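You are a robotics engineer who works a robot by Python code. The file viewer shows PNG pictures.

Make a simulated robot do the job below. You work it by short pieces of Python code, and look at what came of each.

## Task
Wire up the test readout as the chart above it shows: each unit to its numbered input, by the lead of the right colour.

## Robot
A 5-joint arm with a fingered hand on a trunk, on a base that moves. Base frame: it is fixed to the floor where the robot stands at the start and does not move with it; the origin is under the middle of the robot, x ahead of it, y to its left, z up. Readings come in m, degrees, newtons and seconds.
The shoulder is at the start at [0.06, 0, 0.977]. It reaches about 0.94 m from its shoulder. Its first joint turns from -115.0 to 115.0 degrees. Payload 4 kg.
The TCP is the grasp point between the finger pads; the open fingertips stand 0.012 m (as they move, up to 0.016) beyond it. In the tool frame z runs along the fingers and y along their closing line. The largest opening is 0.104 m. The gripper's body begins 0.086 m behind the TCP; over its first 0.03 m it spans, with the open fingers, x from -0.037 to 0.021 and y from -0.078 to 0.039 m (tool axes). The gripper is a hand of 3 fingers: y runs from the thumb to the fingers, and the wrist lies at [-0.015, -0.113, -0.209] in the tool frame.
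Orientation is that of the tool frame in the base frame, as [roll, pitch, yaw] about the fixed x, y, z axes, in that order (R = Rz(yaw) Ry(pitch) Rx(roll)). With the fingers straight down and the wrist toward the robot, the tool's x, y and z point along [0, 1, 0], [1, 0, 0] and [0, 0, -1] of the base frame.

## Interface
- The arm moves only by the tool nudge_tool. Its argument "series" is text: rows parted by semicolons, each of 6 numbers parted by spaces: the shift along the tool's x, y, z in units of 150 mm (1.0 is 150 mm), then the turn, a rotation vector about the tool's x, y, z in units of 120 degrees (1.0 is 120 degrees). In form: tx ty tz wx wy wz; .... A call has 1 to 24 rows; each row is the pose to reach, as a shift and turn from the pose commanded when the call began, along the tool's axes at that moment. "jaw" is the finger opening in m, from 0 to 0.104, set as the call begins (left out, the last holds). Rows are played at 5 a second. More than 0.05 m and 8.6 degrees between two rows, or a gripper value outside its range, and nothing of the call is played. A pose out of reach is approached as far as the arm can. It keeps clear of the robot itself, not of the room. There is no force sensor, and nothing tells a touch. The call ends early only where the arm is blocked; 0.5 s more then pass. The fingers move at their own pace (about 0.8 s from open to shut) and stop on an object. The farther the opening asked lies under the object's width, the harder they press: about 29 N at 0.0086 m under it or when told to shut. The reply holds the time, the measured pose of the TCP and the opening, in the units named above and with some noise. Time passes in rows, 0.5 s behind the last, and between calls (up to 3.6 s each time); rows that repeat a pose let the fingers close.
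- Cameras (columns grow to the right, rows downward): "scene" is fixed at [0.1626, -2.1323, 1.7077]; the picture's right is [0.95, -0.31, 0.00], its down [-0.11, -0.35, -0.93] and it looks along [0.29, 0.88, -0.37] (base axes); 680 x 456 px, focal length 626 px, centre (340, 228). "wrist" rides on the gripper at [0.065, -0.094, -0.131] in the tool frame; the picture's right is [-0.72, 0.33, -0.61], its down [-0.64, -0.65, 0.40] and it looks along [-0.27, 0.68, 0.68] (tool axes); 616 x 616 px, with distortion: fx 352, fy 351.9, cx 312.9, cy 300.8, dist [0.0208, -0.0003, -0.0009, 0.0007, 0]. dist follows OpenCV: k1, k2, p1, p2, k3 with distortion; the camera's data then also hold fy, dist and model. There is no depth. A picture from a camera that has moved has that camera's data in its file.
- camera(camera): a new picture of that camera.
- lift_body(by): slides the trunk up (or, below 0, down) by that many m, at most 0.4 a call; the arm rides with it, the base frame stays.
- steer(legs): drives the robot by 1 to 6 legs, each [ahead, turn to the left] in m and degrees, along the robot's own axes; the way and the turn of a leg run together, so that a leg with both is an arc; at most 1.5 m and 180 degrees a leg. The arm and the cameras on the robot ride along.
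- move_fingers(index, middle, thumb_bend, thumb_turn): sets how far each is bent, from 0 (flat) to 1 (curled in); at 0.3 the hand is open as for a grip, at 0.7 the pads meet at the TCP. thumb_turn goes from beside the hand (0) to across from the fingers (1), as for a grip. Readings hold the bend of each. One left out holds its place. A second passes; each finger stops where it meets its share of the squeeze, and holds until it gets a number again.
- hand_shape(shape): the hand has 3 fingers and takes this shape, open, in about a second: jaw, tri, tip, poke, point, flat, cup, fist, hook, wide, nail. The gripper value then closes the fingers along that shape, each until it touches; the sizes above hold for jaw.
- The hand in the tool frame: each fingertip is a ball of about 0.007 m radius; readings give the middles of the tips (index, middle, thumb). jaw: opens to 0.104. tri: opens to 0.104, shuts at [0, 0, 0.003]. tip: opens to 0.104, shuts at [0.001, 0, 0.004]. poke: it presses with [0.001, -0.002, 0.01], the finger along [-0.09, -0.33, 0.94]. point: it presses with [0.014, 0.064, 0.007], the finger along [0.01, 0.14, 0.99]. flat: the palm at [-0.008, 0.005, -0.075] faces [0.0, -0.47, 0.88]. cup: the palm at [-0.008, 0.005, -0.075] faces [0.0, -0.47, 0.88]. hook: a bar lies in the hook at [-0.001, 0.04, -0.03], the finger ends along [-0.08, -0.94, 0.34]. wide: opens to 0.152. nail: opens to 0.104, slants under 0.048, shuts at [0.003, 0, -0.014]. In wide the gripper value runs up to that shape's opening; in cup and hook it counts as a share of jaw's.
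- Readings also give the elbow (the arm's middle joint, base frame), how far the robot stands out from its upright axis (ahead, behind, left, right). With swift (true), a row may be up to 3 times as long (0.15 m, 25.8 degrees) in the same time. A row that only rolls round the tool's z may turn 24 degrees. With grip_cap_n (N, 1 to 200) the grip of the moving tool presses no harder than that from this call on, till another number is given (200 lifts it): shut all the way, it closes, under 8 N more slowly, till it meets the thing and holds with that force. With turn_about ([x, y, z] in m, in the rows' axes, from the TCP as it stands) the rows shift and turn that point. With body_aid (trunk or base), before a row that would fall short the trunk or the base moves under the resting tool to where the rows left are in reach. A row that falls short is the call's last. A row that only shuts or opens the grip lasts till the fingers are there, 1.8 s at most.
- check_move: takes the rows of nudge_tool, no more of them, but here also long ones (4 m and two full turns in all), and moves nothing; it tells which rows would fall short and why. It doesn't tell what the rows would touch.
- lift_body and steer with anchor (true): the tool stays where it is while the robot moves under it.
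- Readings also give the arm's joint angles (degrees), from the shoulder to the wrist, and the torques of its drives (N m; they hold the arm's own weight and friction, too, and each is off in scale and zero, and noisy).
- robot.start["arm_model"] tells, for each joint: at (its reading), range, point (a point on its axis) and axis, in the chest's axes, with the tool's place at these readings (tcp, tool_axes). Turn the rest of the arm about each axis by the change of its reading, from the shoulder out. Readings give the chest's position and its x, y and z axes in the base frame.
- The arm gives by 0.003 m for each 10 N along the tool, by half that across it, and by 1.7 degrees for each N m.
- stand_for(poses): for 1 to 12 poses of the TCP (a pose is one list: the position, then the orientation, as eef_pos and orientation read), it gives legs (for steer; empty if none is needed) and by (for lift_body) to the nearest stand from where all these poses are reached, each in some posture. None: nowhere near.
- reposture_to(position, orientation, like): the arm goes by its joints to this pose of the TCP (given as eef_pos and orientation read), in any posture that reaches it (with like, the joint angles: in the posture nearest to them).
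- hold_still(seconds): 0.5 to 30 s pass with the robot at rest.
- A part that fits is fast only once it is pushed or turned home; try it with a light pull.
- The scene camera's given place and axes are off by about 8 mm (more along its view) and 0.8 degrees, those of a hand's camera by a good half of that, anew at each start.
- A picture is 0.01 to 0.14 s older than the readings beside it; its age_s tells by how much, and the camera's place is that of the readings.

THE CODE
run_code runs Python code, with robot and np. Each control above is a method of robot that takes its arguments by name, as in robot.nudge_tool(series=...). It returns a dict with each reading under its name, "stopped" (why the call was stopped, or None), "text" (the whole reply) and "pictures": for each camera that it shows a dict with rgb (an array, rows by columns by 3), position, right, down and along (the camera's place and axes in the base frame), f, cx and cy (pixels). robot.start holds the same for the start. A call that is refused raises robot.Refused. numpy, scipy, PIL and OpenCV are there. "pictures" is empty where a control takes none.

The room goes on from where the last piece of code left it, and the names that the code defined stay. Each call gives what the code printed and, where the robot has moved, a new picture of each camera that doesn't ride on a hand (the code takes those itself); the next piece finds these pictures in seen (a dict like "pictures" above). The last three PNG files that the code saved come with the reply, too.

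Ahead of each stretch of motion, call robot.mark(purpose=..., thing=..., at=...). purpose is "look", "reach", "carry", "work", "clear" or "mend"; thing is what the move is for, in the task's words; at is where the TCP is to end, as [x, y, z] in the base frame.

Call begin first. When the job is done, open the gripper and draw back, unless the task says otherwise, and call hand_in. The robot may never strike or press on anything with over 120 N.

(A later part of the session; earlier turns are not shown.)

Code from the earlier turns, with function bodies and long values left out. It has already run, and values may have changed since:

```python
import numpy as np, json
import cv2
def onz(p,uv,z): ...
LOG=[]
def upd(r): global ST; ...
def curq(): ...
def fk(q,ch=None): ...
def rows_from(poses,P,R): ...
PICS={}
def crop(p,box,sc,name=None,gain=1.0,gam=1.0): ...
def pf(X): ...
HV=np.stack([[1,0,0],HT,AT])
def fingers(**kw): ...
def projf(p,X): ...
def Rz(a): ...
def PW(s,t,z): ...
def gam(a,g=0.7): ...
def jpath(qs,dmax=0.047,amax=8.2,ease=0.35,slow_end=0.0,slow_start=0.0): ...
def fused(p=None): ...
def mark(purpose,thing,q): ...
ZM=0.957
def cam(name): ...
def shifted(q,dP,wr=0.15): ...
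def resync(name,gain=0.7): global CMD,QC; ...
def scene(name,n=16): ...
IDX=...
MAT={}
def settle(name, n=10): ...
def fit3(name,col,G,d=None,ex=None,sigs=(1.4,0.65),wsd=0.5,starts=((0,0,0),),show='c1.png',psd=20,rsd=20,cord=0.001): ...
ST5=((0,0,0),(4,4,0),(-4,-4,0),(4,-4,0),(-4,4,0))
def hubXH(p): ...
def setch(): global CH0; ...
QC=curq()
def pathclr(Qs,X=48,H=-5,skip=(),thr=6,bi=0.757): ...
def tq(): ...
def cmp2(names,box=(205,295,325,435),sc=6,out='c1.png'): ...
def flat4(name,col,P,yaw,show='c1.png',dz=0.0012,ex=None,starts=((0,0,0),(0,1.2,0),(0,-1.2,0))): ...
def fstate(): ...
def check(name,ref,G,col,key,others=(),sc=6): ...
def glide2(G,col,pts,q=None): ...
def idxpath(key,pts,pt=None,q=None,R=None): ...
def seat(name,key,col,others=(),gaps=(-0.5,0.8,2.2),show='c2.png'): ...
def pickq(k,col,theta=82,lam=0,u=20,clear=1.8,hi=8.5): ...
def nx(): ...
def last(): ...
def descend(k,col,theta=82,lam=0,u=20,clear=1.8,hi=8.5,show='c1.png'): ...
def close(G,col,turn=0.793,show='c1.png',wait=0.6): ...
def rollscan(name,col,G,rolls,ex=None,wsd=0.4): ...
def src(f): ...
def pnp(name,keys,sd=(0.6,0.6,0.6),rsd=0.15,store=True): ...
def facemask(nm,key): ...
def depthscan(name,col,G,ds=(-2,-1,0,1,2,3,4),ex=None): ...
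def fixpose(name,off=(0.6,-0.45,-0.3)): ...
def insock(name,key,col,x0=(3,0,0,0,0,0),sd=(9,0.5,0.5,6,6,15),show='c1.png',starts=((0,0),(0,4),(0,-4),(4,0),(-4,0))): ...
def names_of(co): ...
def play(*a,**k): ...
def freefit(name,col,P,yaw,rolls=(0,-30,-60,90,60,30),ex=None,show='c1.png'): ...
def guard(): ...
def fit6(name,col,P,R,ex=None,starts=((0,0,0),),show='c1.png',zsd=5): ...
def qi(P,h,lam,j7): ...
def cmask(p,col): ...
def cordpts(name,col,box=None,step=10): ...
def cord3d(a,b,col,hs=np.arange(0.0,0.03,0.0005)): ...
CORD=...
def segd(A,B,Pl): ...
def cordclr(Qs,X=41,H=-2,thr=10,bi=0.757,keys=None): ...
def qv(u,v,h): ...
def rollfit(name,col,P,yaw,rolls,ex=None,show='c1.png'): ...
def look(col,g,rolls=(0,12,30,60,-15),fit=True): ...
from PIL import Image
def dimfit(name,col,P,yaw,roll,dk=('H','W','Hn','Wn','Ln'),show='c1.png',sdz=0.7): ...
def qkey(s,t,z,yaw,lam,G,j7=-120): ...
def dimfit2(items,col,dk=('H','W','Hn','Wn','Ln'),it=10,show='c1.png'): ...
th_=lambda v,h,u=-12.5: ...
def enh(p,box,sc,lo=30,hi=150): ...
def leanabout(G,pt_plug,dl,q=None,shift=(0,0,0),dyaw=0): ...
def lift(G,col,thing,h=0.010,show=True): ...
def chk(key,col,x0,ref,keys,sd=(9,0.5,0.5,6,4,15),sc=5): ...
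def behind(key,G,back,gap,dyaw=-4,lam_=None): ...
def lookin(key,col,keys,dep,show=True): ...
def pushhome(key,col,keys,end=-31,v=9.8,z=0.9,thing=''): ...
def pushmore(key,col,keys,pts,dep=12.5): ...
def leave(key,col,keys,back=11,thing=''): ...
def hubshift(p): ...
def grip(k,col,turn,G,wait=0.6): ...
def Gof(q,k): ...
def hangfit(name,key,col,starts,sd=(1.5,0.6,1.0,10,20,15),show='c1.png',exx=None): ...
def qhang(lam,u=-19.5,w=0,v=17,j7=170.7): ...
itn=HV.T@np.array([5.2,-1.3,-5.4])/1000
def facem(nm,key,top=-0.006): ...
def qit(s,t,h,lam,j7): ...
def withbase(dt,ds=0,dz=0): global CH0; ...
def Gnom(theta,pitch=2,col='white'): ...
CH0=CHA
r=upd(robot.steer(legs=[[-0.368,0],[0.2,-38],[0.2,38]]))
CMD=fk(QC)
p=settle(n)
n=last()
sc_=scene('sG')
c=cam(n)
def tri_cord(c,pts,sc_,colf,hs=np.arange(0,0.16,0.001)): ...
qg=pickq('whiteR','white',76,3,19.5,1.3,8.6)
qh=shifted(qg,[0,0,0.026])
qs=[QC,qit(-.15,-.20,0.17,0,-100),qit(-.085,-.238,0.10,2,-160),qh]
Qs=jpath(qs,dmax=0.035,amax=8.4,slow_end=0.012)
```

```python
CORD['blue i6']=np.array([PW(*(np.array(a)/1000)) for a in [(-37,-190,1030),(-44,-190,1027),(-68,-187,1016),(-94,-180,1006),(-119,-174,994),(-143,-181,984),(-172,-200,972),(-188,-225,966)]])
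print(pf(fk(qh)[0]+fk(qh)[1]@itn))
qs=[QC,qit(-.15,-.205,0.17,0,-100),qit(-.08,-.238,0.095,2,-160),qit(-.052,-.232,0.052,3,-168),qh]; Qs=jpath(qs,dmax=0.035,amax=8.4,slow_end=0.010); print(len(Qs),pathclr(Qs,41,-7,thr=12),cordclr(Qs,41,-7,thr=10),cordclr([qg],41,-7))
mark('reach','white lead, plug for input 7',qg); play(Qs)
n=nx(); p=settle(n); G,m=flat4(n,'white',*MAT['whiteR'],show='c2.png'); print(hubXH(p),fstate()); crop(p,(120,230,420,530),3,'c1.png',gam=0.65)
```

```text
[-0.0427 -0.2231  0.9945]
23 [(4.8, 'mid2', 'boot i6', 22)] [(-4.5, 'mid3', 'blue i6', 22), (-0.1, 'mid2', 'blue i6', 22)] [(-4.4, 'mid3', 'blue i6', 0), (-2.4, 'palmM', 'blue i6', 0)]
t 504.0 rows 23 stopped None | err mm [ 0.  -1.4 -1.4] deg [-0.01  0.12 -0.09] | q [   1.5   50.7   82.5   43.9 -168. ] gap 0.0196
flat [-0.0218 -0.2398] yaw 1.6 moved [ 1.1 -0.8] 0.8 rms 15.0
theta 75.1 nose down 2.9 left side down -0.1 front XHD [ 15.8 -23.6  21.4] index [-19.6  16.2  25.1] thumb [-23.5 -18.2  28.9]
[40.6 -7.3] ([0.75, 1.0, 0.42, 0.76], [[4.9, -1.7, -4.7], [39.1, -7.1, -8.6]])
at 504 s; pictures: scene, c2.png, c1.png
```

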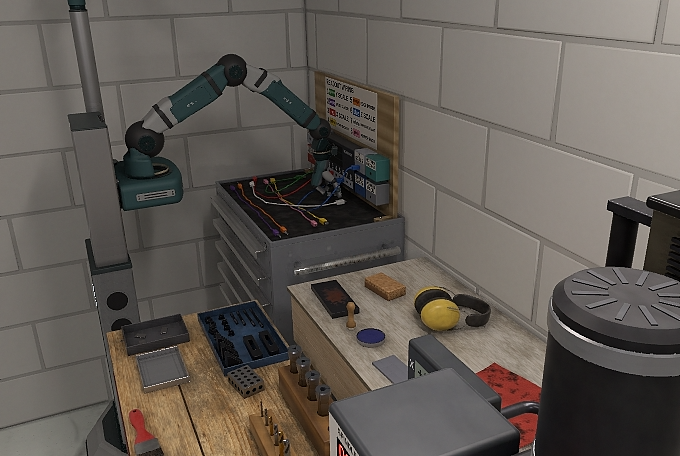

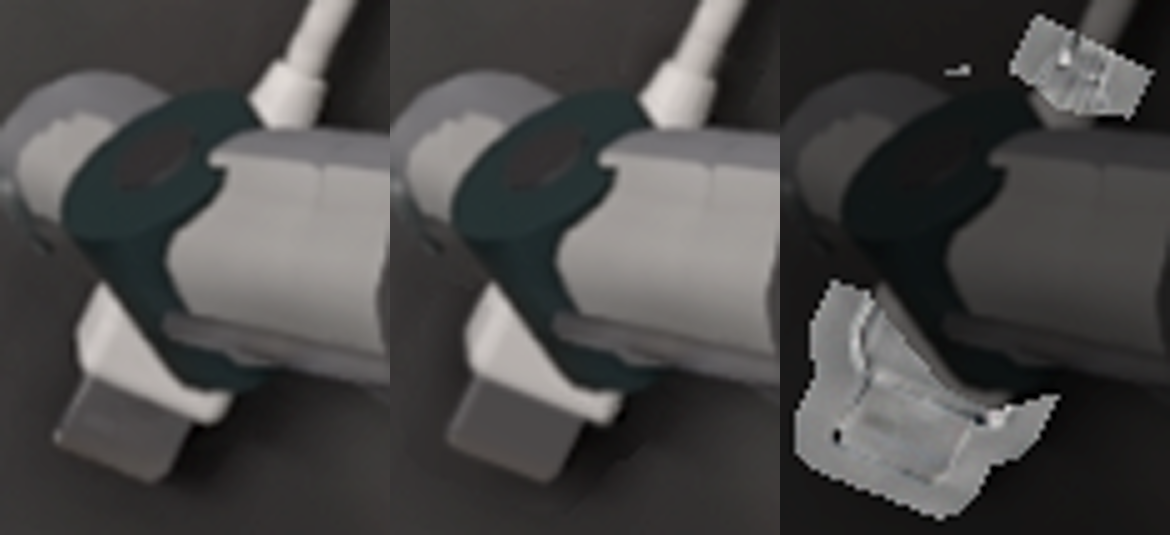

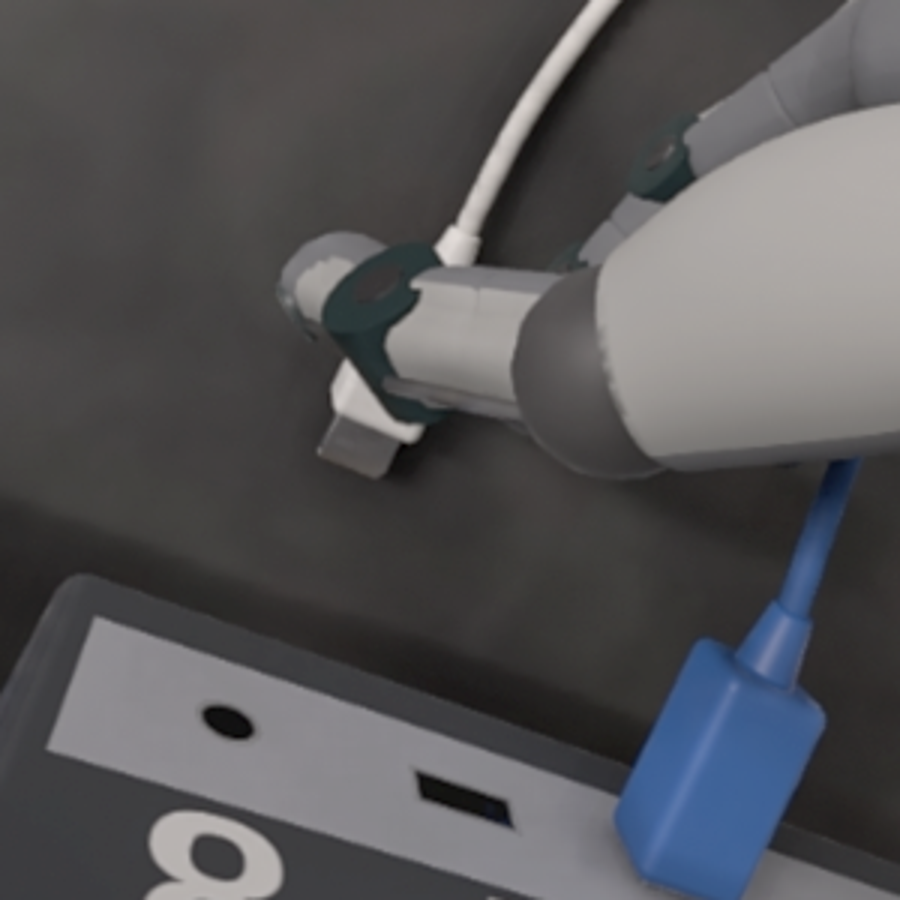

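```python
n=last(); pnp(n,['i7','i8'],store=False); MAT['whiteR']=m
G=descend('whiteR','white',76,3,19,1.3,8.7,show='c2.png'); crop(PICS[last()],(180,270,340,450),5,'c1.png',gam=0.65); pnp(last(),['i7','i8'],store=False)
```

```text
pnp [-0.57 -0.02  0.21  0.03 -0.03 -0.01] res px [ 0.09  0.03 -0.07 -0.05]
[   1.5   53.6   81.7   41.7 -169. ] [(1.0, 'idx1', 'whiteR', 3), (1.4, 'th1', 'mat', 4), (1.6, 'th1', 'whiteR', 4), (1.9, 'idx1', 'mat', 4), (2.4, 'idx2', 'mat', 4)]
t 505.3 rows 5 stopped None | err mm [-0.9 -0.4  0.3] deg [-0.04  0.13  0.03] | q [   1.5   53.5   81.8   41.9 -169. ] gap 0.0196
[  1.11 -23.06  -6.01  -0.42  -0.2 ] ([0.75, 1.0, 0.42, 0.76], [[4.9, -1.7, -4.7], [39.1, -7.1, -8.6]])
flat [-0.023  -0.2398] yaw 1.5 moved [-1.2  0.1] -0.2 rms 12.6
theta 76.2 nose down 2.9 left side down -0.1 front XHD [ 16.2 -23.2  -2.8] index [-18.2  16.1   1. ] thumb [-21.4 -18.4   4.8]
[40.6 -7.3]
pnp [ 0.49 -0.21  0.45  0.03  0.02 -0.03] res px [ 0.01  0.04 -0.02 -0.03]
at 505 s; pictures: scene, c2.png, c1.png
```

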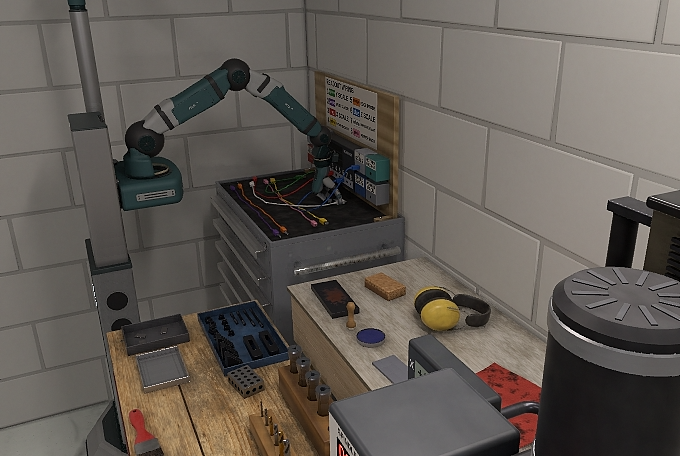

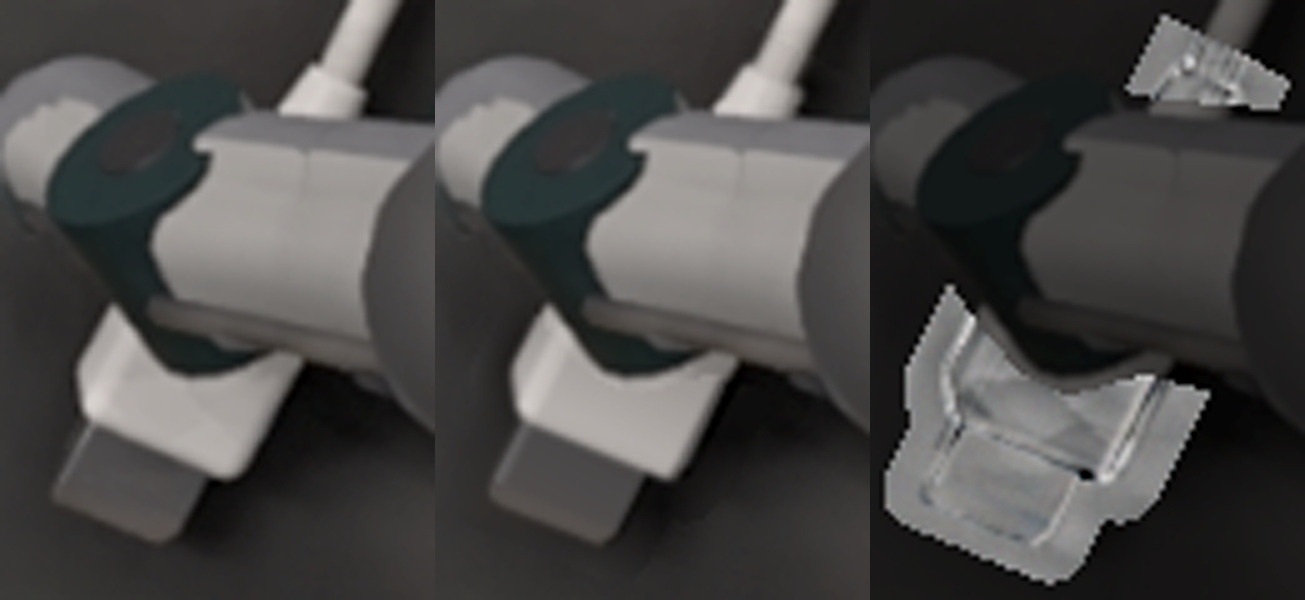

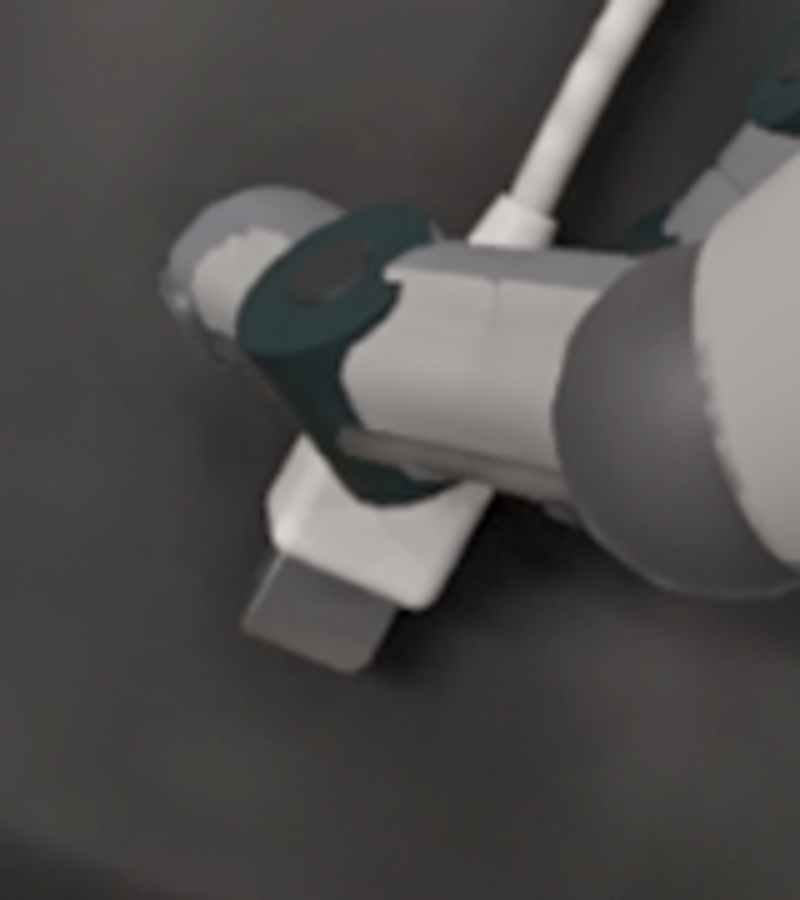

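```python
ref=last(); G0=G
def closeflat(k,col,turn,wait=0.6):
    ref=last(); fingers(thumb_turn=turn); print(tq()); upd(robot.hold_still(seconds=wait)); print(fstate(),tq()); n=nx(); p=settle(n); print('hub',hubXH(p))
    Gf,m_=flat4(n,col,*MAT[k],show='c2.png'); cmp2([ref,n],box=(195,290,325,435),sc=5); return Gf,m_
Gf,mm_=closeflat('whiteR','white',0.783)
```

```text
bend [0.76, 1.0, 0.65, 0.81] stopped None gap 0.0144 
 tips tool [[4.4, -5.3, -4.8], [-10.9, -6.8, -58.3], [33.2, -11.7, -1.1]] 
 XHD [[4.4, -1.3, -7.0], [-10.9, 29.7, -50.7], [33.2, -8.7, -7.9]]
[  1.06 -22.56  -6.31  -0.4   -0.2 ]
([0.74, 1.0, 0.65, 0.81], [[5.9, -0.9, -4.7], [32.5, -8.7, -9.1]]) [  1.52 -21.35  -5.99  -0.14  -0.2 ]
settled after 4
hub [ 33.  -10.6]
flat [-0.0218 -0.237 ] yaw 3.3 moved [1.3 2.7] 1.8 rms 13.0
theta 74.3 nose down 2.9 left side down -0.2 front XHD [ 13.5 -24.1  -2.2] index [-20.3  13.6   1.4] thumb [-20.3 -14.1   5.9]
at 507 s; pictures: scene, c2.png, c1.png
```

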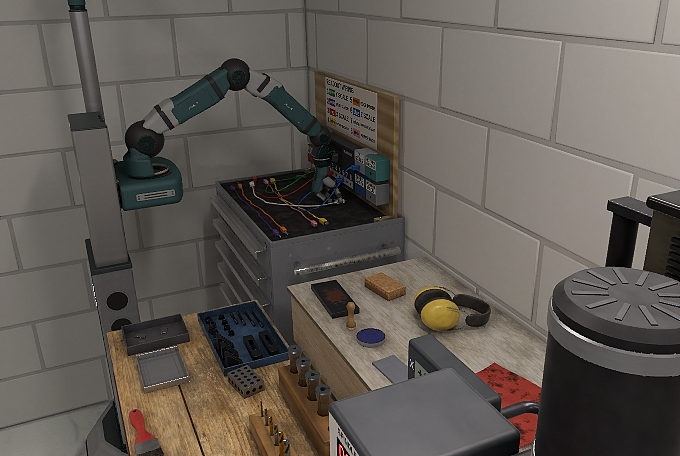

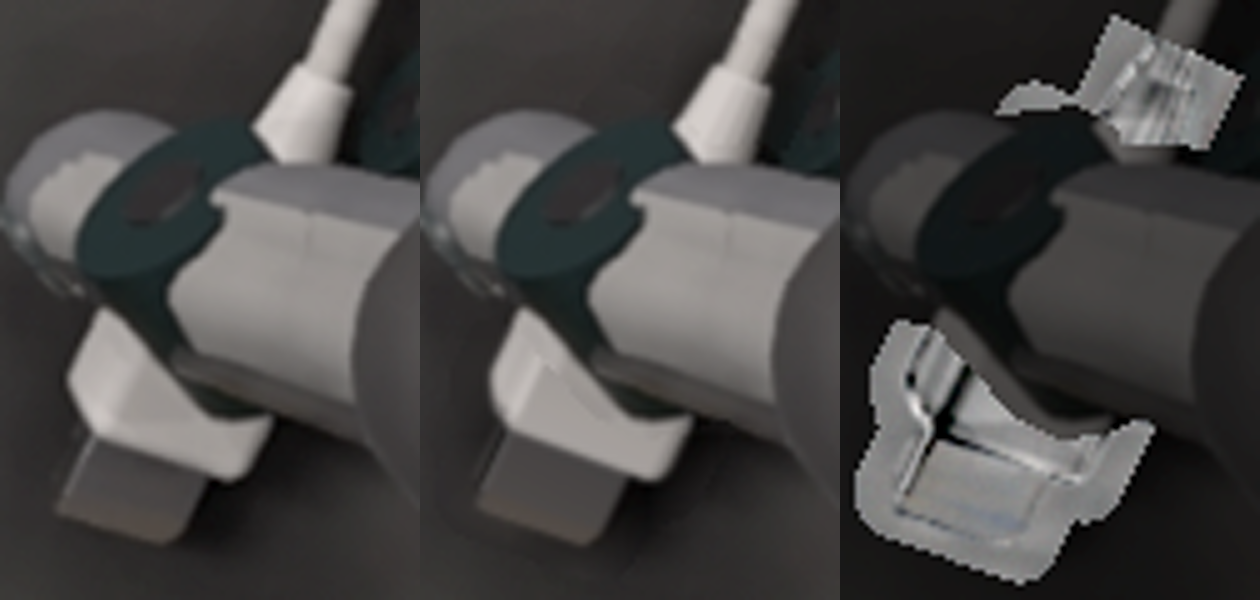

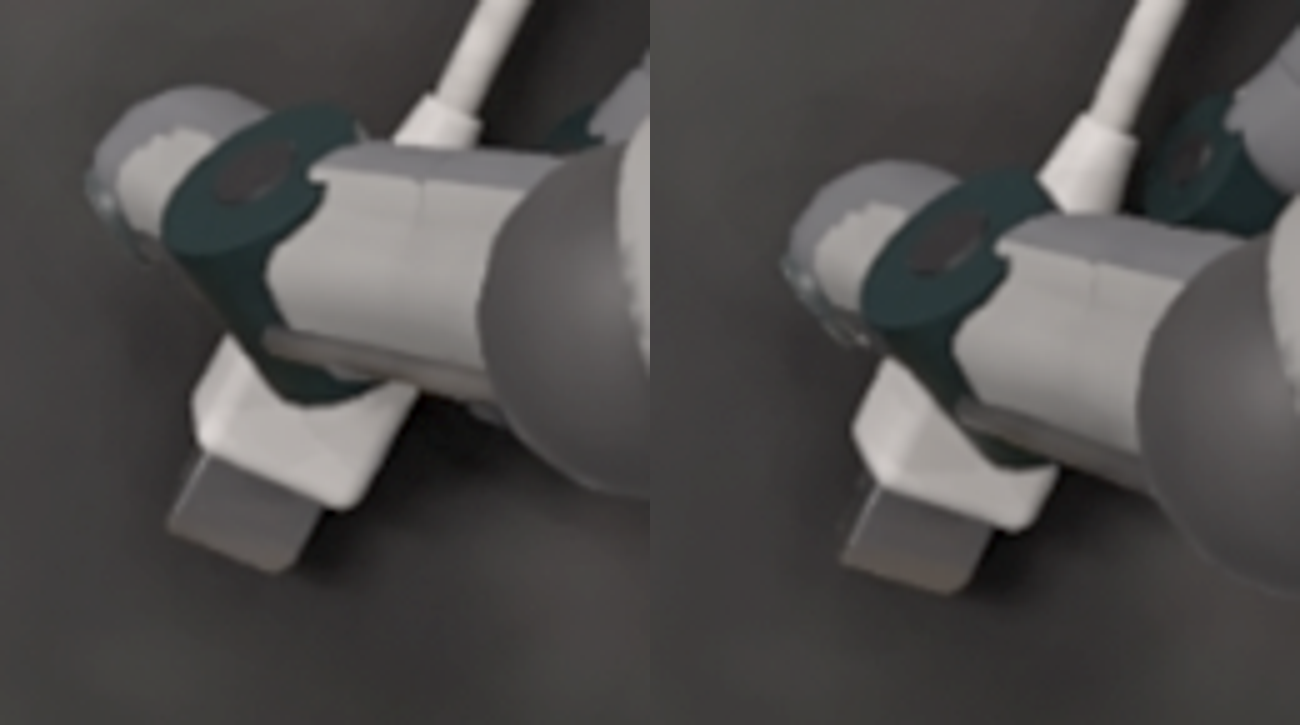

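```python
Gc=fit3(last(),'white',Gf,starts=ST5[:3],show='c2.png',wsd=1,psd=3,rsd=10)
ref=last(); upd(robot.hold_still(seconds=0.5)); print(fstate(),tq()); n=nx(); p=settle(n); print('hub',hubXH(p)); cmp2(['w236','w237',ref,n],box=(215,270,365,430),sc=3)
print(IDX)
```

```text
fit3 [ 0.2  0.2 -0.7 -7.6 -0.   0.2] sd [0.1 0.1 0.3 0.5 0.6 0.2] rms 13.02 [(np.float64(13.02), [-7.5, -0.2, 0.2]), (np.float64(13.03), [-7.0, -0.8, 0.0])]
theta 74.1 nose down 2.9 left side down 7.3 front XHD [ 13.1 -24.2  -1.5] index [-20.5  12.9   3.8] thumb [-20.6 -15.1   4.6]
([0.75, 1.0, 0.62, 0.82], [[6.2, 0.4, -3.9], [32.2, -9.0, -8.7]]) [  0.94 -21.23  -5.35  -0.09  -0.17]
hub [ 33.3 -12.3]
{0.7: [(6, 3.2, 7.4), (7.5, 17, -2), (10, 39, -14)], 0.745: [(5.2, -0.8, -3.2), (7, 15.5, -7), (10, 39, -16)], 0.755: [(5.2, -1.3, -5.3), (6.8, 15, -8), (9.8, 38.5, -16.3)], 0.775: [(5, -1.7, -10.5), (6.5, 14.5, -10.5), (9.5, 38, -17)], 0.8: [(5, -1, -17), (6.5, 14.5, -13), (9.5, 37.5, -17.5)]}
at 508 s; pictures: scene, c2.png, c1.png
```

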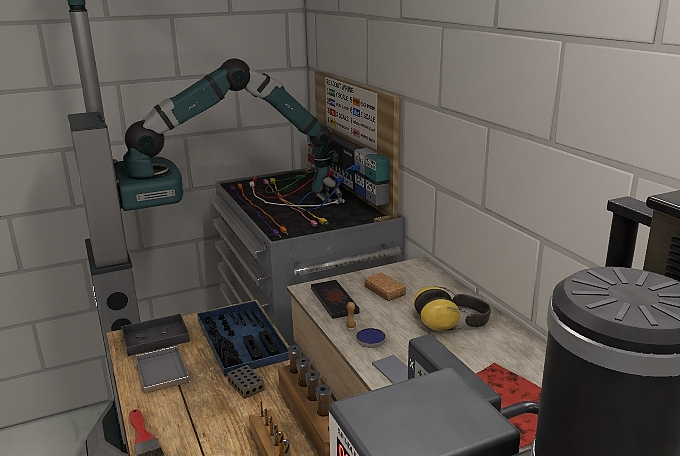

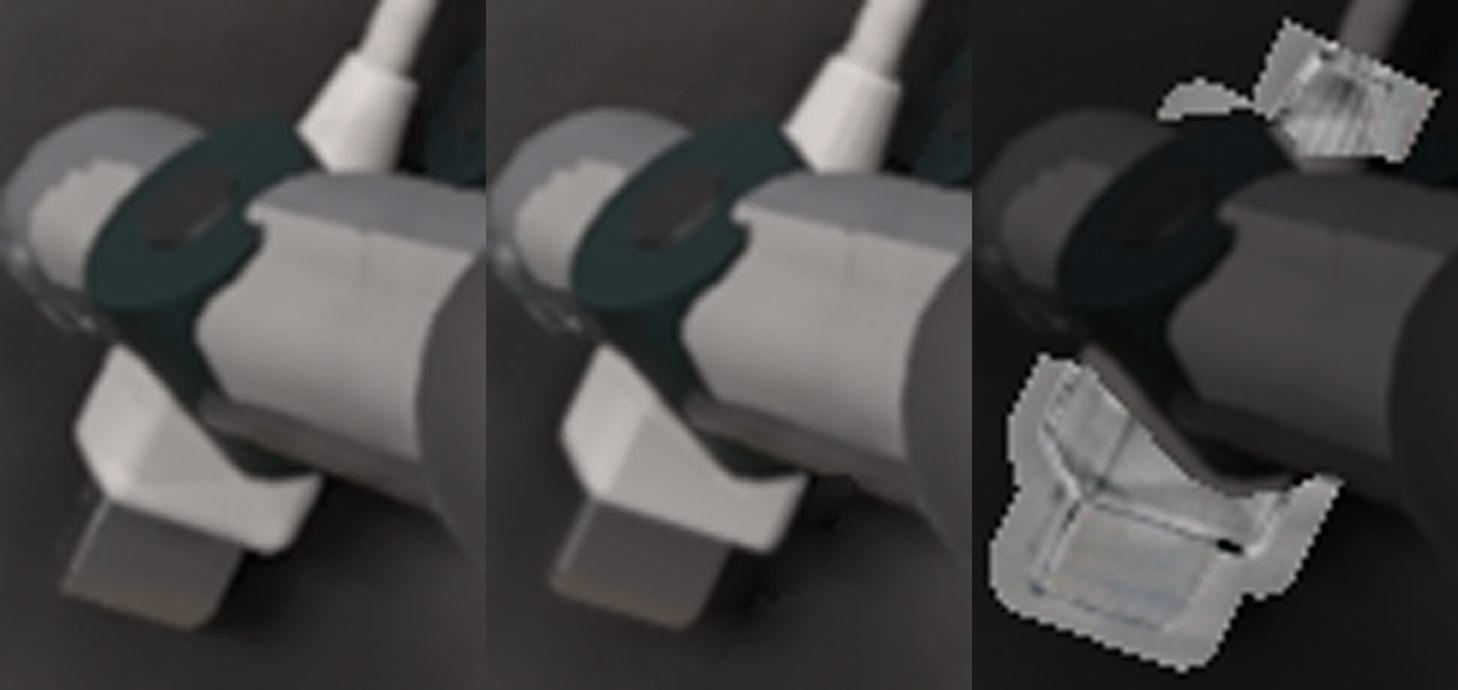

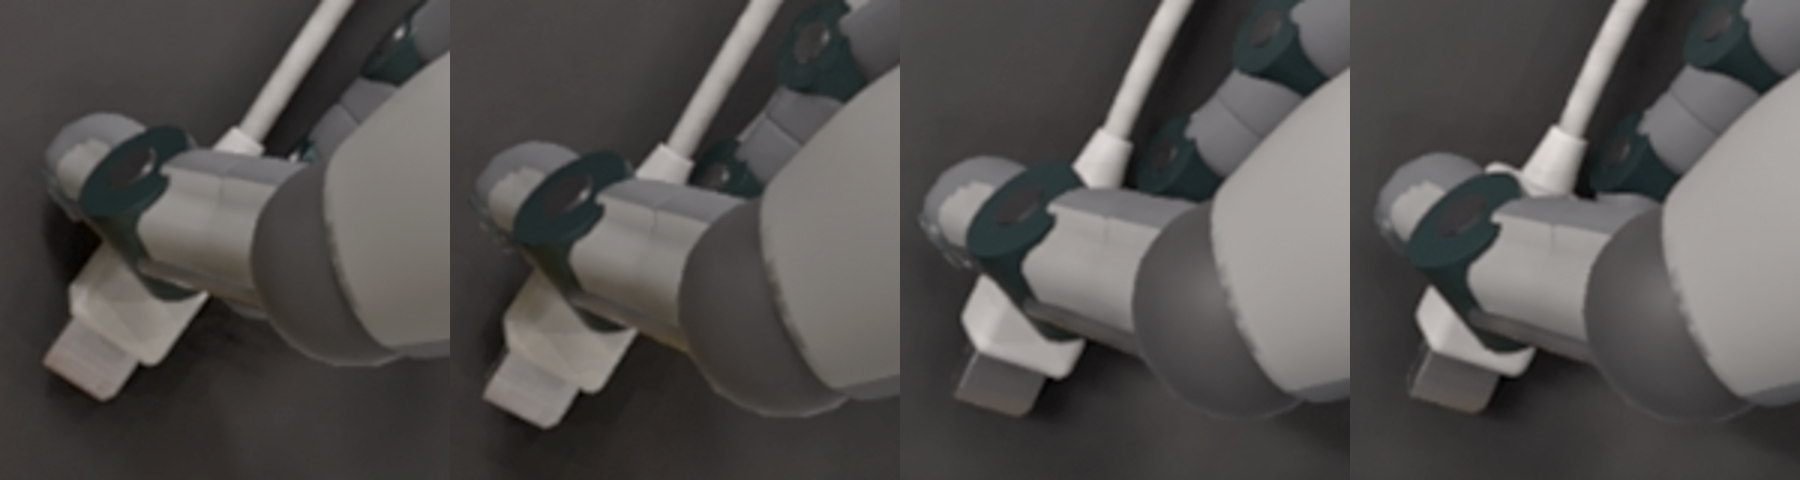

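```python
ref=last(); mark('mend','white lead, plug for input 7',QC); fingers(thumb_bend=0.701,thumb_turn=0.68); upd(robot.hold_still(seconds=0.8)); print(fstate(),tq()); n=nx(); p=settle(n); print('hub',hubXH(p))
G,m=flat4(n,'white',*mm_,show='c2.png'); cmp2([ref,n],box=(195,290,345,435),sc=4)
```

```text
bend [0.75, 1.0, 0.76, 0.76] stopped None gap 0.0175 
 tips tool [[5.3, -3.5, -3.8], [-10.9, -6.8, -58.3], [38.5, -6.1, -1.2]] 
 XHD [[5.3, -0.5, -5.1], [-10.9, 29.7, -50.7], [38.5, -4.1, -4.6]]
([0.75, 1.0, 0.76, 0.76], [[5.3, -0.5, -5.1], [37.1, -3.0, -5.0]]) [  0.96 -22.02  -6.44  -0.31  -0.19]
settled after 2
hub [37.5 -3.2]
flat [-0.0227 -0.2392] yaw -2.2 moved [-1.1 -2.1] -5.5 rms 11.9
theta 79.8 nose down 2.9 left side down 0.0 front XHD [ 15.6 -23.4  -2.5] index [-20.8  14.2   1.6] thumb [-24.  -17.6   1.3]
at 510 s; pictures: scene, c2.png, c1.png
```

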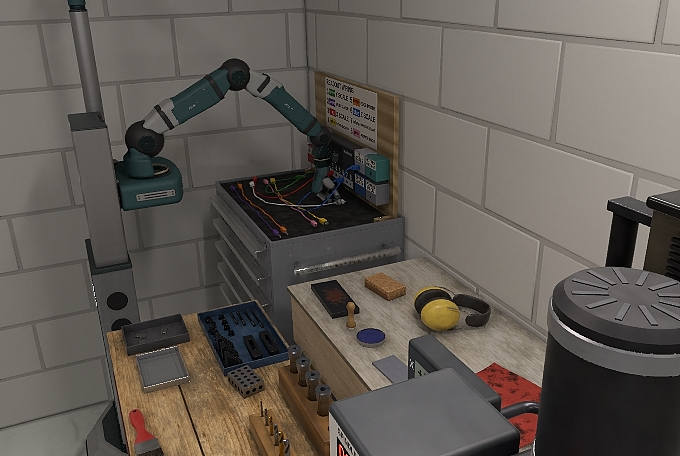

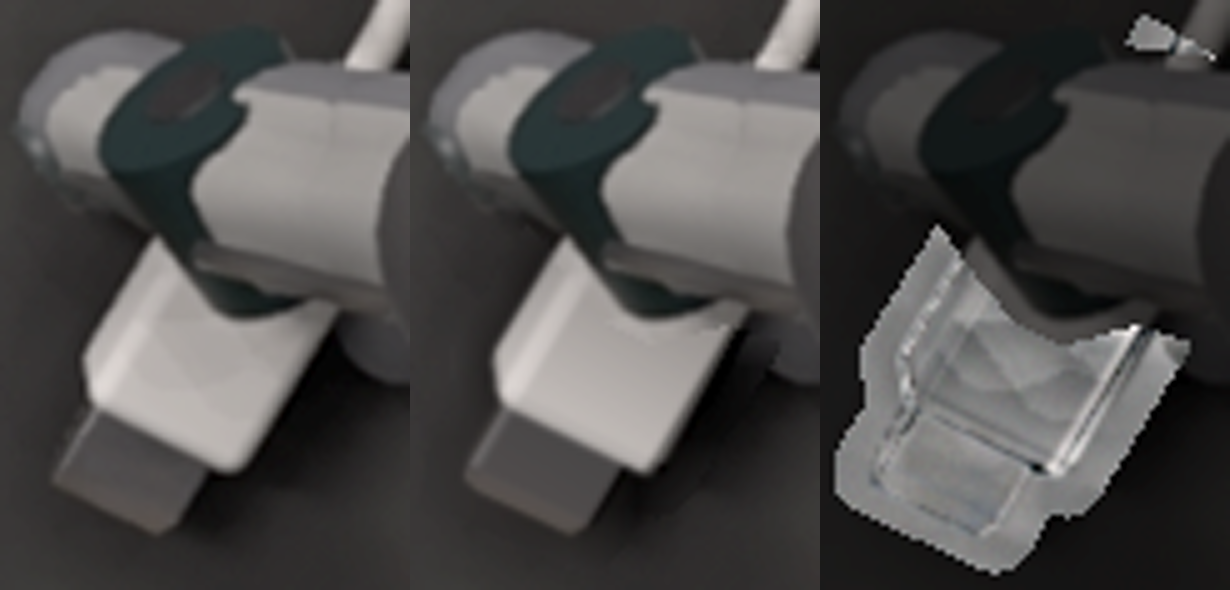

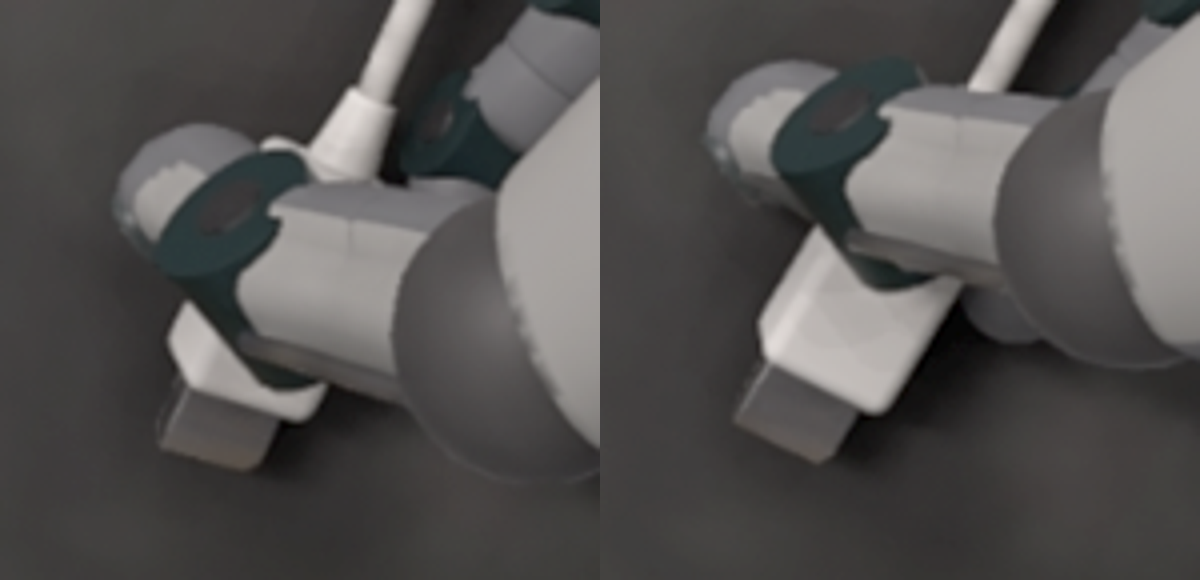

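```python
print([ (l['time_s'],[x for x in l['text'].split('\n') if 'cap' in x]) for l in LOG if 'cap' in l.get('text','')][:20])
prev=None
for l in LOG:
    if l['time_s']>285 or l['time_s']<60 or 'fingertips' not in l: continue
    tp_=(np.array(l['fingertips'])[[0,2]]@HV.T*1000).round(0).astype(int); key_=(tuple(l['bend']),tp_.tobytes())
    if key_!=prev and tp_[1][0]>12: print(l['time_s'],l['bend'][0],l['bend'][2:],*tp_[0],'|',*tp_[1],'pf',*(pf(np.array(l['eef_pos']))*1000).round(0).astype(int),l['joint torques'][5])
    prev=key_
```

```text
[]
63.5 0.75 [0.7, 0.89] 6 -1 -6 | 22 -10 -4 pf -79 102 1238 -0.59
64.6 0.75 [0.71, 0.82] 6 -1 -6 | 30 -8 -6 pf -79 102 1238 -0.55
68.1 0.75 [0.69, 0.8] 6 -1 -6 | 33 -8 -6 pf -70 -363 1022 -0.26
69.0 0.76 [0.69, 0.79] 6 -1 -8 | 37 -10 -9 pf -70 -363 1022 -0.32
69.8 0.76 [0.42, 0.79] 6 -1 -8 | 38 -8 -9 pf -70 -363 1022 -0.28
72.0 0.76 [0.41, 0.78] 6 -1 -8 | 39 -9 -8 pf -62 -393 962 -0.56
72.7 0.76 [0.41, 0.78] 5 -1 -9 | 39 -9 -8 pf -62 -393 960 -0.8
73.7 0.76 [0.67, 0.85] 5 0 -8 | 30 -14 -10 pf -61 -393 962 -0.62
74.7 0.76 [0.69, 0.84] 5 0 -8 | 29 -13 -8 pf -61 -393 962 -0.94
77.9 0.71 [0.7, 0.88] 4 7 5 | 24 -6 -3 pf -48 -173 1023 -0.35
79.2 0.73 [0.7, 0.83] 7 4 2 | 31 -6 -3 pf -48 -173 1023 -0.27
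80.7 0.76 [0.72, 0.78] 5 -1 -7 | 35 -8 -6 pf -48 -173 1023 -0.26
82.8 0.75 [0.69, 0.78] 5 -1 -5 | 34 -9 -7 pf -48 -173 1023 -0.26
84.9 0.75 [0.74, 0.71] 5 -1 -5 | 48 -6 -10 pf -44 -242 973 -0.22
86.9 0.75 [0.68, 0.8] 5 0 -5 | 33 -10 -8 pf -46 -244 964 -0.27
87.8 0.75 [0.73, 0.8] 5 -2 -7 | 32 -6 -4 pf -48 -246 975 -0.15
88.9 0.75 [0.69, 0.74] 5 -2 -5 | 42 -7 -9 pf -48 -246 975 -0.24
89.8 0.75 [0.42, 0.75] 5 0 -5 | 42 -7 -9 pf -47 -241 964 -0.3
90.9 0.75 [0.67, 0.81] 5 -1 -6 | 34 -8 -8 pf -47 -241 964 -0.33
91.8 0.73 [0.67, 0.84] 5 0 -1 | 29 -10 -7 pf -47 -241 975 -0.18
93.5 0.77 [0.69, 0.87] 5 -1 -11 | 28 -6 -6 pf -47 -241 975 -0.25
94.1 0.77 [0.68, 0.88] 5 -1 -11 | 28 -6 -6 pf -47 -241 982 -0.17
95.3 0.75 [0.69, 0.74] 5 -2 -7 | 40 -6 -8 pf -47 -241 982 -0.25
96.1 0.75 [0.73, 0.75] 5 -2 -7 | 41 -6 -9 pf -51 -250 964 -0.35
97.2 0.75 [0.67, 0.8] 5 -1 -5 | 34 -6 -7 pf -51 -250 964 -0.19
98.3 0.75 [0.72, 0.8] 5 -1 -5 | 35 -2 -6 pf -51 -250 964 -0.27
99.1 0.75 [0.72, 0.8] 6 -1 -4 | 35 -2 -6 pf -52 -250 977 -0.19
100.7 0.75 [0.73, 0.8] 6 -1 -4 | 35 -2 -6 pf -130 -217 1057 -0.29
105.2 0.75 [0.73, 0.8] 6 -1 -4 | 34 -3 -6 pf -127 -215 1058 -0.32
120.1 0.75 [0.73, 0.81] 6 -1 -4 | 35 -2 -6 pf -127 -216 1056 -0.32
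122.6 0.75 [0.74, 0.81] 6 -1 -4 | 34 -1 -5 pf -29 -170 1027 -0.75
123.3 0.75 [0.75, 0.81] 6 -1 -4 | 34 1 -5 pf -23 -170 1028 -1.16
124.2 0.75 [0.75, 0.88] 5 -1 -7 | 31 0 -5 pf -24 -171 1028 -1.24
125.1 0.75 [0.74, 0.88] 5 -1 -5 | 31 0 -5 pf -19 -172 1029 -2.01
125.9 0.75 [0.74, 0.83] 6 -1 -6 | 34 2 -6 pf -13 -171 1030 -1.34
127.3 0.76 [0.75, 0.72] 5 -5 -9 | 44 3 -7 pf -10 -172 1029 -0.35
128.5 0.75 [0.75, 0.72] 5 -1 -6 | 44 3 -7 pf -40 -174 1029 -0.18
129.3 0.75 [0.73, 0.83] 5 -1 -6 | 32 1 -6 pf -40 -174 1029 -0.27
130.6 0.75 [0.62, 0.82] 5 -1 -6 | 30 -13 -10 pf -41 -174 1029 -0.32
131.7 0.74 [0.6, 0.85] 5 0 -3 | 28 -19 -13 pf -34 -174 1028 -1.53
132.6 0.75 [0.56, 0.85] 7 -1 -4 | 26 -24 -16 pf -34 -174 1030 -2.79
133.8 0.75 [0.56, 0.9] 4 -2 -6 | 20 -25 -15 pf -57 -172 1038 -0.21
138.3 0.75 [0.56, 0.9] 5 -1 -6 | 20 -25 -15 pf -174 5 1084 -0.42
144.0 0.75 [0.72, 0.72] 5 -1 -6 | 42 -6 -8 pf -45 152 1002 -0.49
145.3 0.75 [0.75, 0.67] 4 -1 -6 | 51 -2 -10 pf -40 145 964 -0.39
146.6 0.75 [0.65, 0.8] 5 -2 -5 | 34 -6 -7 pf -40 144 964 -0.46
147.6 0.75 [0.64, 0.8] 5 -2 -5 | 35 -5 -6 pf -40 144 964 -0.35
151.9 0.76 [0.73, 0.85] 4 -1 -9 | 31 -5 -6 pf -48 -306 1108 -0.51
154.2 0.76 [0.73, 0.85] 4 -1 -9 | 31 -3 -5 pf -30 -307 1107 -0.78
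155.9 0.76 [0.74, 0.85] 4 -1 -9 | 31 -2 -5 pf -28 -306 1107 -1.29
157.0 0.76 [0.74, 0.86] 4 -1 -9 | 31 -1 -5 pf -28 -304 1107 -1.43
158.0 0.74 [0.72, 0.79] 4 0 -2 | 37 0 -7 pf -25 -305 1105 -0.41
160.0 0.74 [0.71, 0.78] 4 0 -2 | 37 -1 -7 pf -88 -423 989 -0.22
160.8 0.76 [0.74, 0.76] 4 -1 -8 | 41 -5 -6 pf -88 -423 989 -0.15
162.9 0.76 [0.75, 0.75] 4 -1 -8 | 42 -5 -8 pf -77 -386 964 -0.16
164.3 0.76 [0.74, 0.75] 4 -1 -8 | 42 -6 -8 pf -72 -401 963 -0.23
167.0 0.76 [0.62, 0.79] 4 -1 -8 | 33 -6 -6 pf -58 -408 963 -0.29
167.8 0.76 [0.72, 0.82] 5 0 -7 | 34 -2 -6 pf -58 -408 963 -0.3
170.1 0.76 [0.74, 0.81] 4 -2 -8 | 36 0 -5 pf -49 -302 1106 -0.32
172.8 0.76 [0.76, 0.75] 4 -2 -8 | 40 -5 -8 pf -59 -406 979 -0.31
174.0 0.76 [0.77, 0.74] 4 -2 -8 | 43 -6 -8 pf -58 -405 963 -0.38
175.1 0.78 [0.67, 0.82] 4 -2 -14 | 33 -6 -7 pf -58 -405 963 -0.22
175.7 0.79 [0.79, 0.84] 3 -4 -18 | 34 2 -3 pf -57 -405 963 -0.08
177.0 0.75 [0.69, 0.87] 5 -1 -5 | 24 -10 -4 pf -58 -406 978 -0.29
178.1 0.75 [0.7, 0.72] 5 -1 -5 | 42 -6 -8 pf -58 -406 978 -0.29
179.4 0.75 [0.75, 0.74] 5 -1 -5 | 42 -6 -8 pf -58 -404 964 -0.32
180.5 0.76 [0.67, 0.81] 5 -2 -8 | 33 -8 -7 pf -57 -403 962 -0.25
181.1 0.76 [0.71, 0.83] 3 -2 -7 | 33 -3 -6 pf -57 -403 962 -0.29
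182.1 0.76 [0.73, 0.83] 3 -2 -7 | 33 -3 -7 pf -58 -404 972 -0.26
187.1 0.76 [0.75, 0.84] 3 -2 -7 | 32 -1 -6 pf -30 -305 1107 -0.94
188.4 0.75 [0.72, 0.84] 5 -1 -5 | 32 -3 -4 pf -28 -306 1106 -0.73
189.7 0.75 [0.75, 0.86] 4 -1 -4 | 30 1 -2 pf -24 -305 1106 -2.0
191.0 0.75 [0.77, 0.85] 6 -1 -4 | 32 -2 -4 pf -21 -305 1107 -3.44
192.1 0.75 [0.79, 0.85] 5 0 -4 | 33 1 -3 pf -20 -305 1110 -1.75
192.8 0.75 [0.77, 0.87] 3 -1 -3 | 30 0 -2 pf -19 -305 1108 -0.31
194.0 0.75 [0.69, 0.57] 4 0 -4 | 62 -2 -16 pf -16 -303 1108 -0.33
196.5 0.76 [0.74, 0.74] 5 -2 -8 | 42 -6 -8 pf -37 -306 1106 -2.69
197.7 0.74 [0.74, 0.75] 5 -1 -3 | 42 -6 -8 pf -34 -307 1106 -2.69
198.8 0.75 [0.74, 0.75] 6 -1 -6 | 42 -6 -8 pf -50 -300 1115 -0.26
209.5 0.75 [0.72, 0.81] 5 -1 -5 | 31 -7 -5 pf -95 -345 964 -0.3
210.1 0.74 [0.7, 0.83] 7 0 -4 | 30 -15 -9 pf -94 -344 964 -0.16
211.5 0.75 [0.68, 0.8] 5 -1 -4 | 35 -17 -12 pf -95 -344 962 -0.34
212.6 0.75 [0.78, 0.76] 6 -1 -5 | 40 -1 -5 pf -95 -344 962 -0.29
213.9 0.74 [0.78, 0.73] 5 0 -2 | 44 1 -6 pf -96 -344 965 -0.53
215.4 0.75 [0.78, 0.73] 4 -2 -7 | 44 1 -6 pf -90 -363 964 -0.5
216.0 0.74 [0.78, 0.73] 5 -1 -4 | 44 1 -6 pf -92 -363 966 -0.46
216.9 0.74 [0.78, 0.73] 5 -1 -3 | 44 1 -6 pf -92 -363 966 -0.49
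218.0 0.74 [0.65, 0.8] 6 -1 -2 | 34 -3 -6 pf -92 -363 966 -0.39
218.6 0.74 [0.73, 0.8] 6 -1 -2 | 35 1 -6 pf -92 -363 966 -0.44
219.7 0.74 [0.72, 0.8] 6 -1 -2 | 35 1 -6 pf -90 -363 976 -0.19
220.8 0.74 [0.72, 0.8] 6 0 -4 | 35 1 -6 pf -91 -363 966 -0.33
222.1 0.74 [0.72, 0.8] 5 0 -3 | 35 1 -6 pf -91 -363 977 -0.18
228.1 0.74 [0.72, 0.8] 5 0 -3 | 34 0 -6 pf -43 -15 1026 -0.35
230.3 0.74 [0.73, 0.8] 5 0 -3 | 35 1 -5 pf -28 -14 1029 -0.74
231.3 0.73 [0.73, 0.87] 4 1 -1 | 29 1 -4 pf -30 -14 1029 -0.97
232.3 0.73 [0.8, 0.87] 4 1 -1 | 29 1 -4 pf -28 -16 1029 -1.55
234.2 0.76 [0.72, 0.86] 5 -2 -9 | 32 0 -5 pf -76 -61 966 -0.38
235.5 0.76 [0.73, 0.86] 5 -2 -9 | 32 0 -5 pf -76 -61 977 -0.34
239.6 0.75 [0.75, 0.86] 5 -1 -5 | 32 3 -4 pf -27 -18 1028 -0.65
241.2 0.72 [0.78, 0.81] 6 3 3 | 33 3 -4 pf -23 -15 1031 -0.91
242.0 0.71 [0.78, 0.81] 7 3 5 | 33 5 -4 pf -21 -15 1032 -1.71
243.0 0.71 [0.76, 0.84] 5 2 5 | 28 3 -3 pf -17 -16 1032 -0.91
243.9 0.72 [0.75, 0.87] 6 3 3 | 27 1 -3 pf -17 -17 1036 -0.62
245.0 0.74 [0.75, 0.82] 6 -1 -1 | 29 1 -2 pf -16 -16 1037 -0.23
247.1 0.74 [0.74, 0.82] 6 -1 -1 | 29 1 -2 pf -86 5 1027 -0.43
248.0 0.75 [0.75, 0.74] 5 -1 -4 | 40 -2 -6 pf -86 5 1027 -0.33
251.1 0.75 [0.79, 0.75] 6 -1 -6 | 42 0 -6 pf -95 155 978 -0.12
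253.8 0.74 [0.79, 0.74] 5 0 -4 | 42 0 -6 pf -97 156 973 -0.1
256.1 0.75 [0.79, 0.75] 6 -1 -6 | 42 0 -6 pf -107 -39 1030 -0.15
258.4 0.75 [0.79, 0.75] 5 -1 -6 | 42 0 -6 pf -94 -2 964 -0.18
266.0 0.75 [0.79, 0.75] 6 1 -5 | 42 0 -6 pf -53 -112 977 0.29
267.9 0.75 [0.77, 0.75] 6 0 -6 | 42 1 -6 pf -56 -99 963 -0.22
269.1 0.75 [0.78, 0.75] 6 0 -6 | 42 0 -7 pf -53 -114 983 -0.23
270.0 0.75 [0.78, 0.8] 6 0 -6 | 35 -2 -4 pf -53 -113 983 -0.29
272.5 0.75 [0.76, 0.79] 4 -2 -5 | 35 -2 -4 pf -52 -106 974 -0.23
273.7 0.75 [0.77, 0.79] 6 -3 -5 | 35 -2 -4 pf -57 -91 977 -0.3
274.6 0.75 [0.77, 0.75] 6 -3 -5 | 42 0 -7 pf -57 -91 977 -0.27
275.9 0.75 [0.78, 0.75] 6 -3 -5 | 42 0 -7 pf -44 -130 983 -0.33
276.7 0.75 [0.78, 0.8] 6 -3 -5 | 34 -2 -4 pf -45 -130 983 -0.27
278.6 0.75 [0.77, 0.79] 4 -1 -5 | 34 -2 -4 pf -50 -106 975 -0.28
284.6 0.75 [0.77, 0.79] 4 -1 -5 | 33 -2 -4 pf -50 -106 975 -0.27
at 510 s; pictures: none, as the robot has not moved
```

```python
MAT['whiteR']=m; resync(last()); qg=pickq('whiteR','white',79,3,18.5,1.0,8.6); play([shifted(QC,[0,0,0.003]),shifted(qg,[0,0,0.004])]); upd(robot.hold_still(seconds=0.5))
print(fstate(),tq()); n=nx(); p=settle(n); print('hub',hubXH(p)); G,m=flat4(n,'white',*m,show=None); cmp2(['w235',ref,n],box=(195,290,345,435),sc=3)
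```

```text
t 510.5 rows 2 stopped None | err mm [ 1.  -0.8  0.8] deg [-0.01  0.17  0.27] | q [   1.4   53.3   81.4   42.4 -168.3] gap 0.0171
([0.75, 1.0, 0.75, 0.77], [[5.3, -0.9, -5.2], [36.0, -4.7, -4.8]]) [  1.2  -22.81  -6.41  -0.3   -0.2 ]
settled after 6
hub [35.8 -6.7]
flat [-0.022  -0.2373] yaw -1.0 moved [0.7 2. ] 1.1 rms 14.4
theta 78.1 nose down 2.8 left side down 0.0 front XHD [ 15.3 -21.2   0.8] index [-18.1  13.9   5.1] thumb [-20.7 -16.9   4.5]
at 511 s; pictures: scene, c1.png
```

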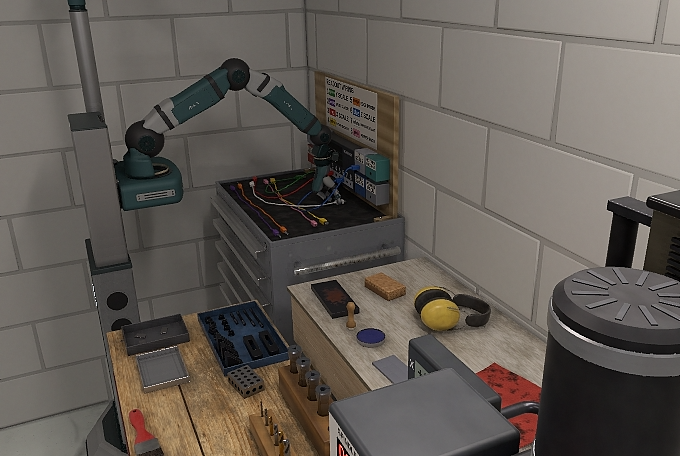

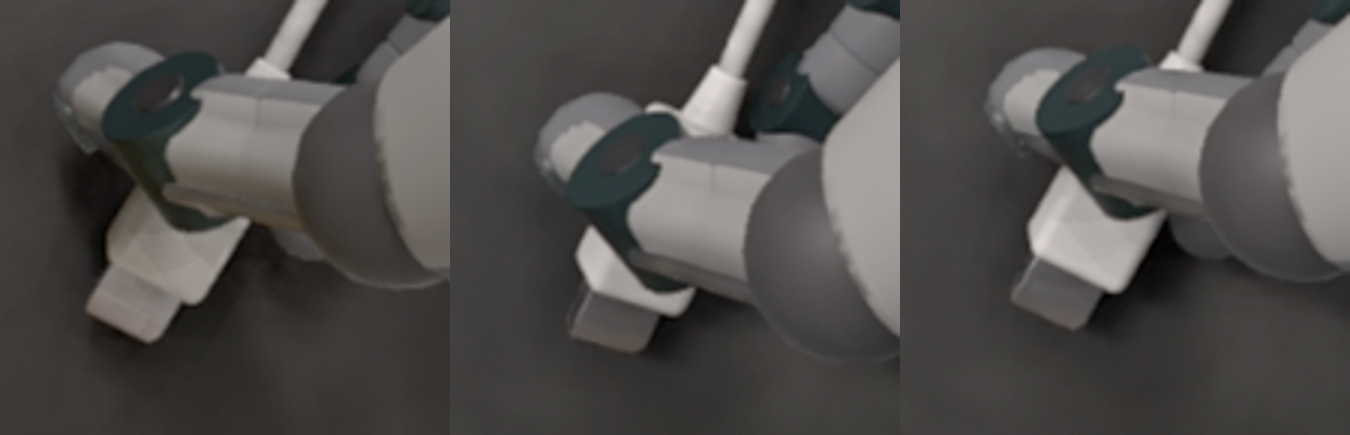

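```python
ref=last(); fingers(thumb_bend=0.702,thumb_turn=0.66); n=nx(); p=settle(n); print('hub',hubXH(p),tq()); G,m=flat4(n,'white',*m,show=None); cmp2(['w235',ref,n],box=(195,290,345,435),sc=3)
```

```text
bend [0.75, 1.0, 0.72, 0.73] stopped None gap 0.0225 
 tips tool [[5.3, -3.9, -3.6], [-10.9, -6.8, -58.3], [42.2, -10.5, -3.3]] 
 XHD [[5.3, -0.9, -5.2], [-10.9, 29.7, -50.7], [42.2, -6.4, -9.0]]
hub [42.  -4.4] [  1.13 -23.02  -6.51  -0.32  -0.19]
flat [-0.0219 -0.2372] yaw 0.2 moved [0.1 0.1] 1.2 rms 12.7
theta 76.9 nose down 2.8 left side down -0.0 front XHD [ 15.2 -21.3   0.7] index [-17.8  14.3   5.1] thumb [-21.1 -22.9   8.7]
at 512 s; pictures: scene, c1.png
```

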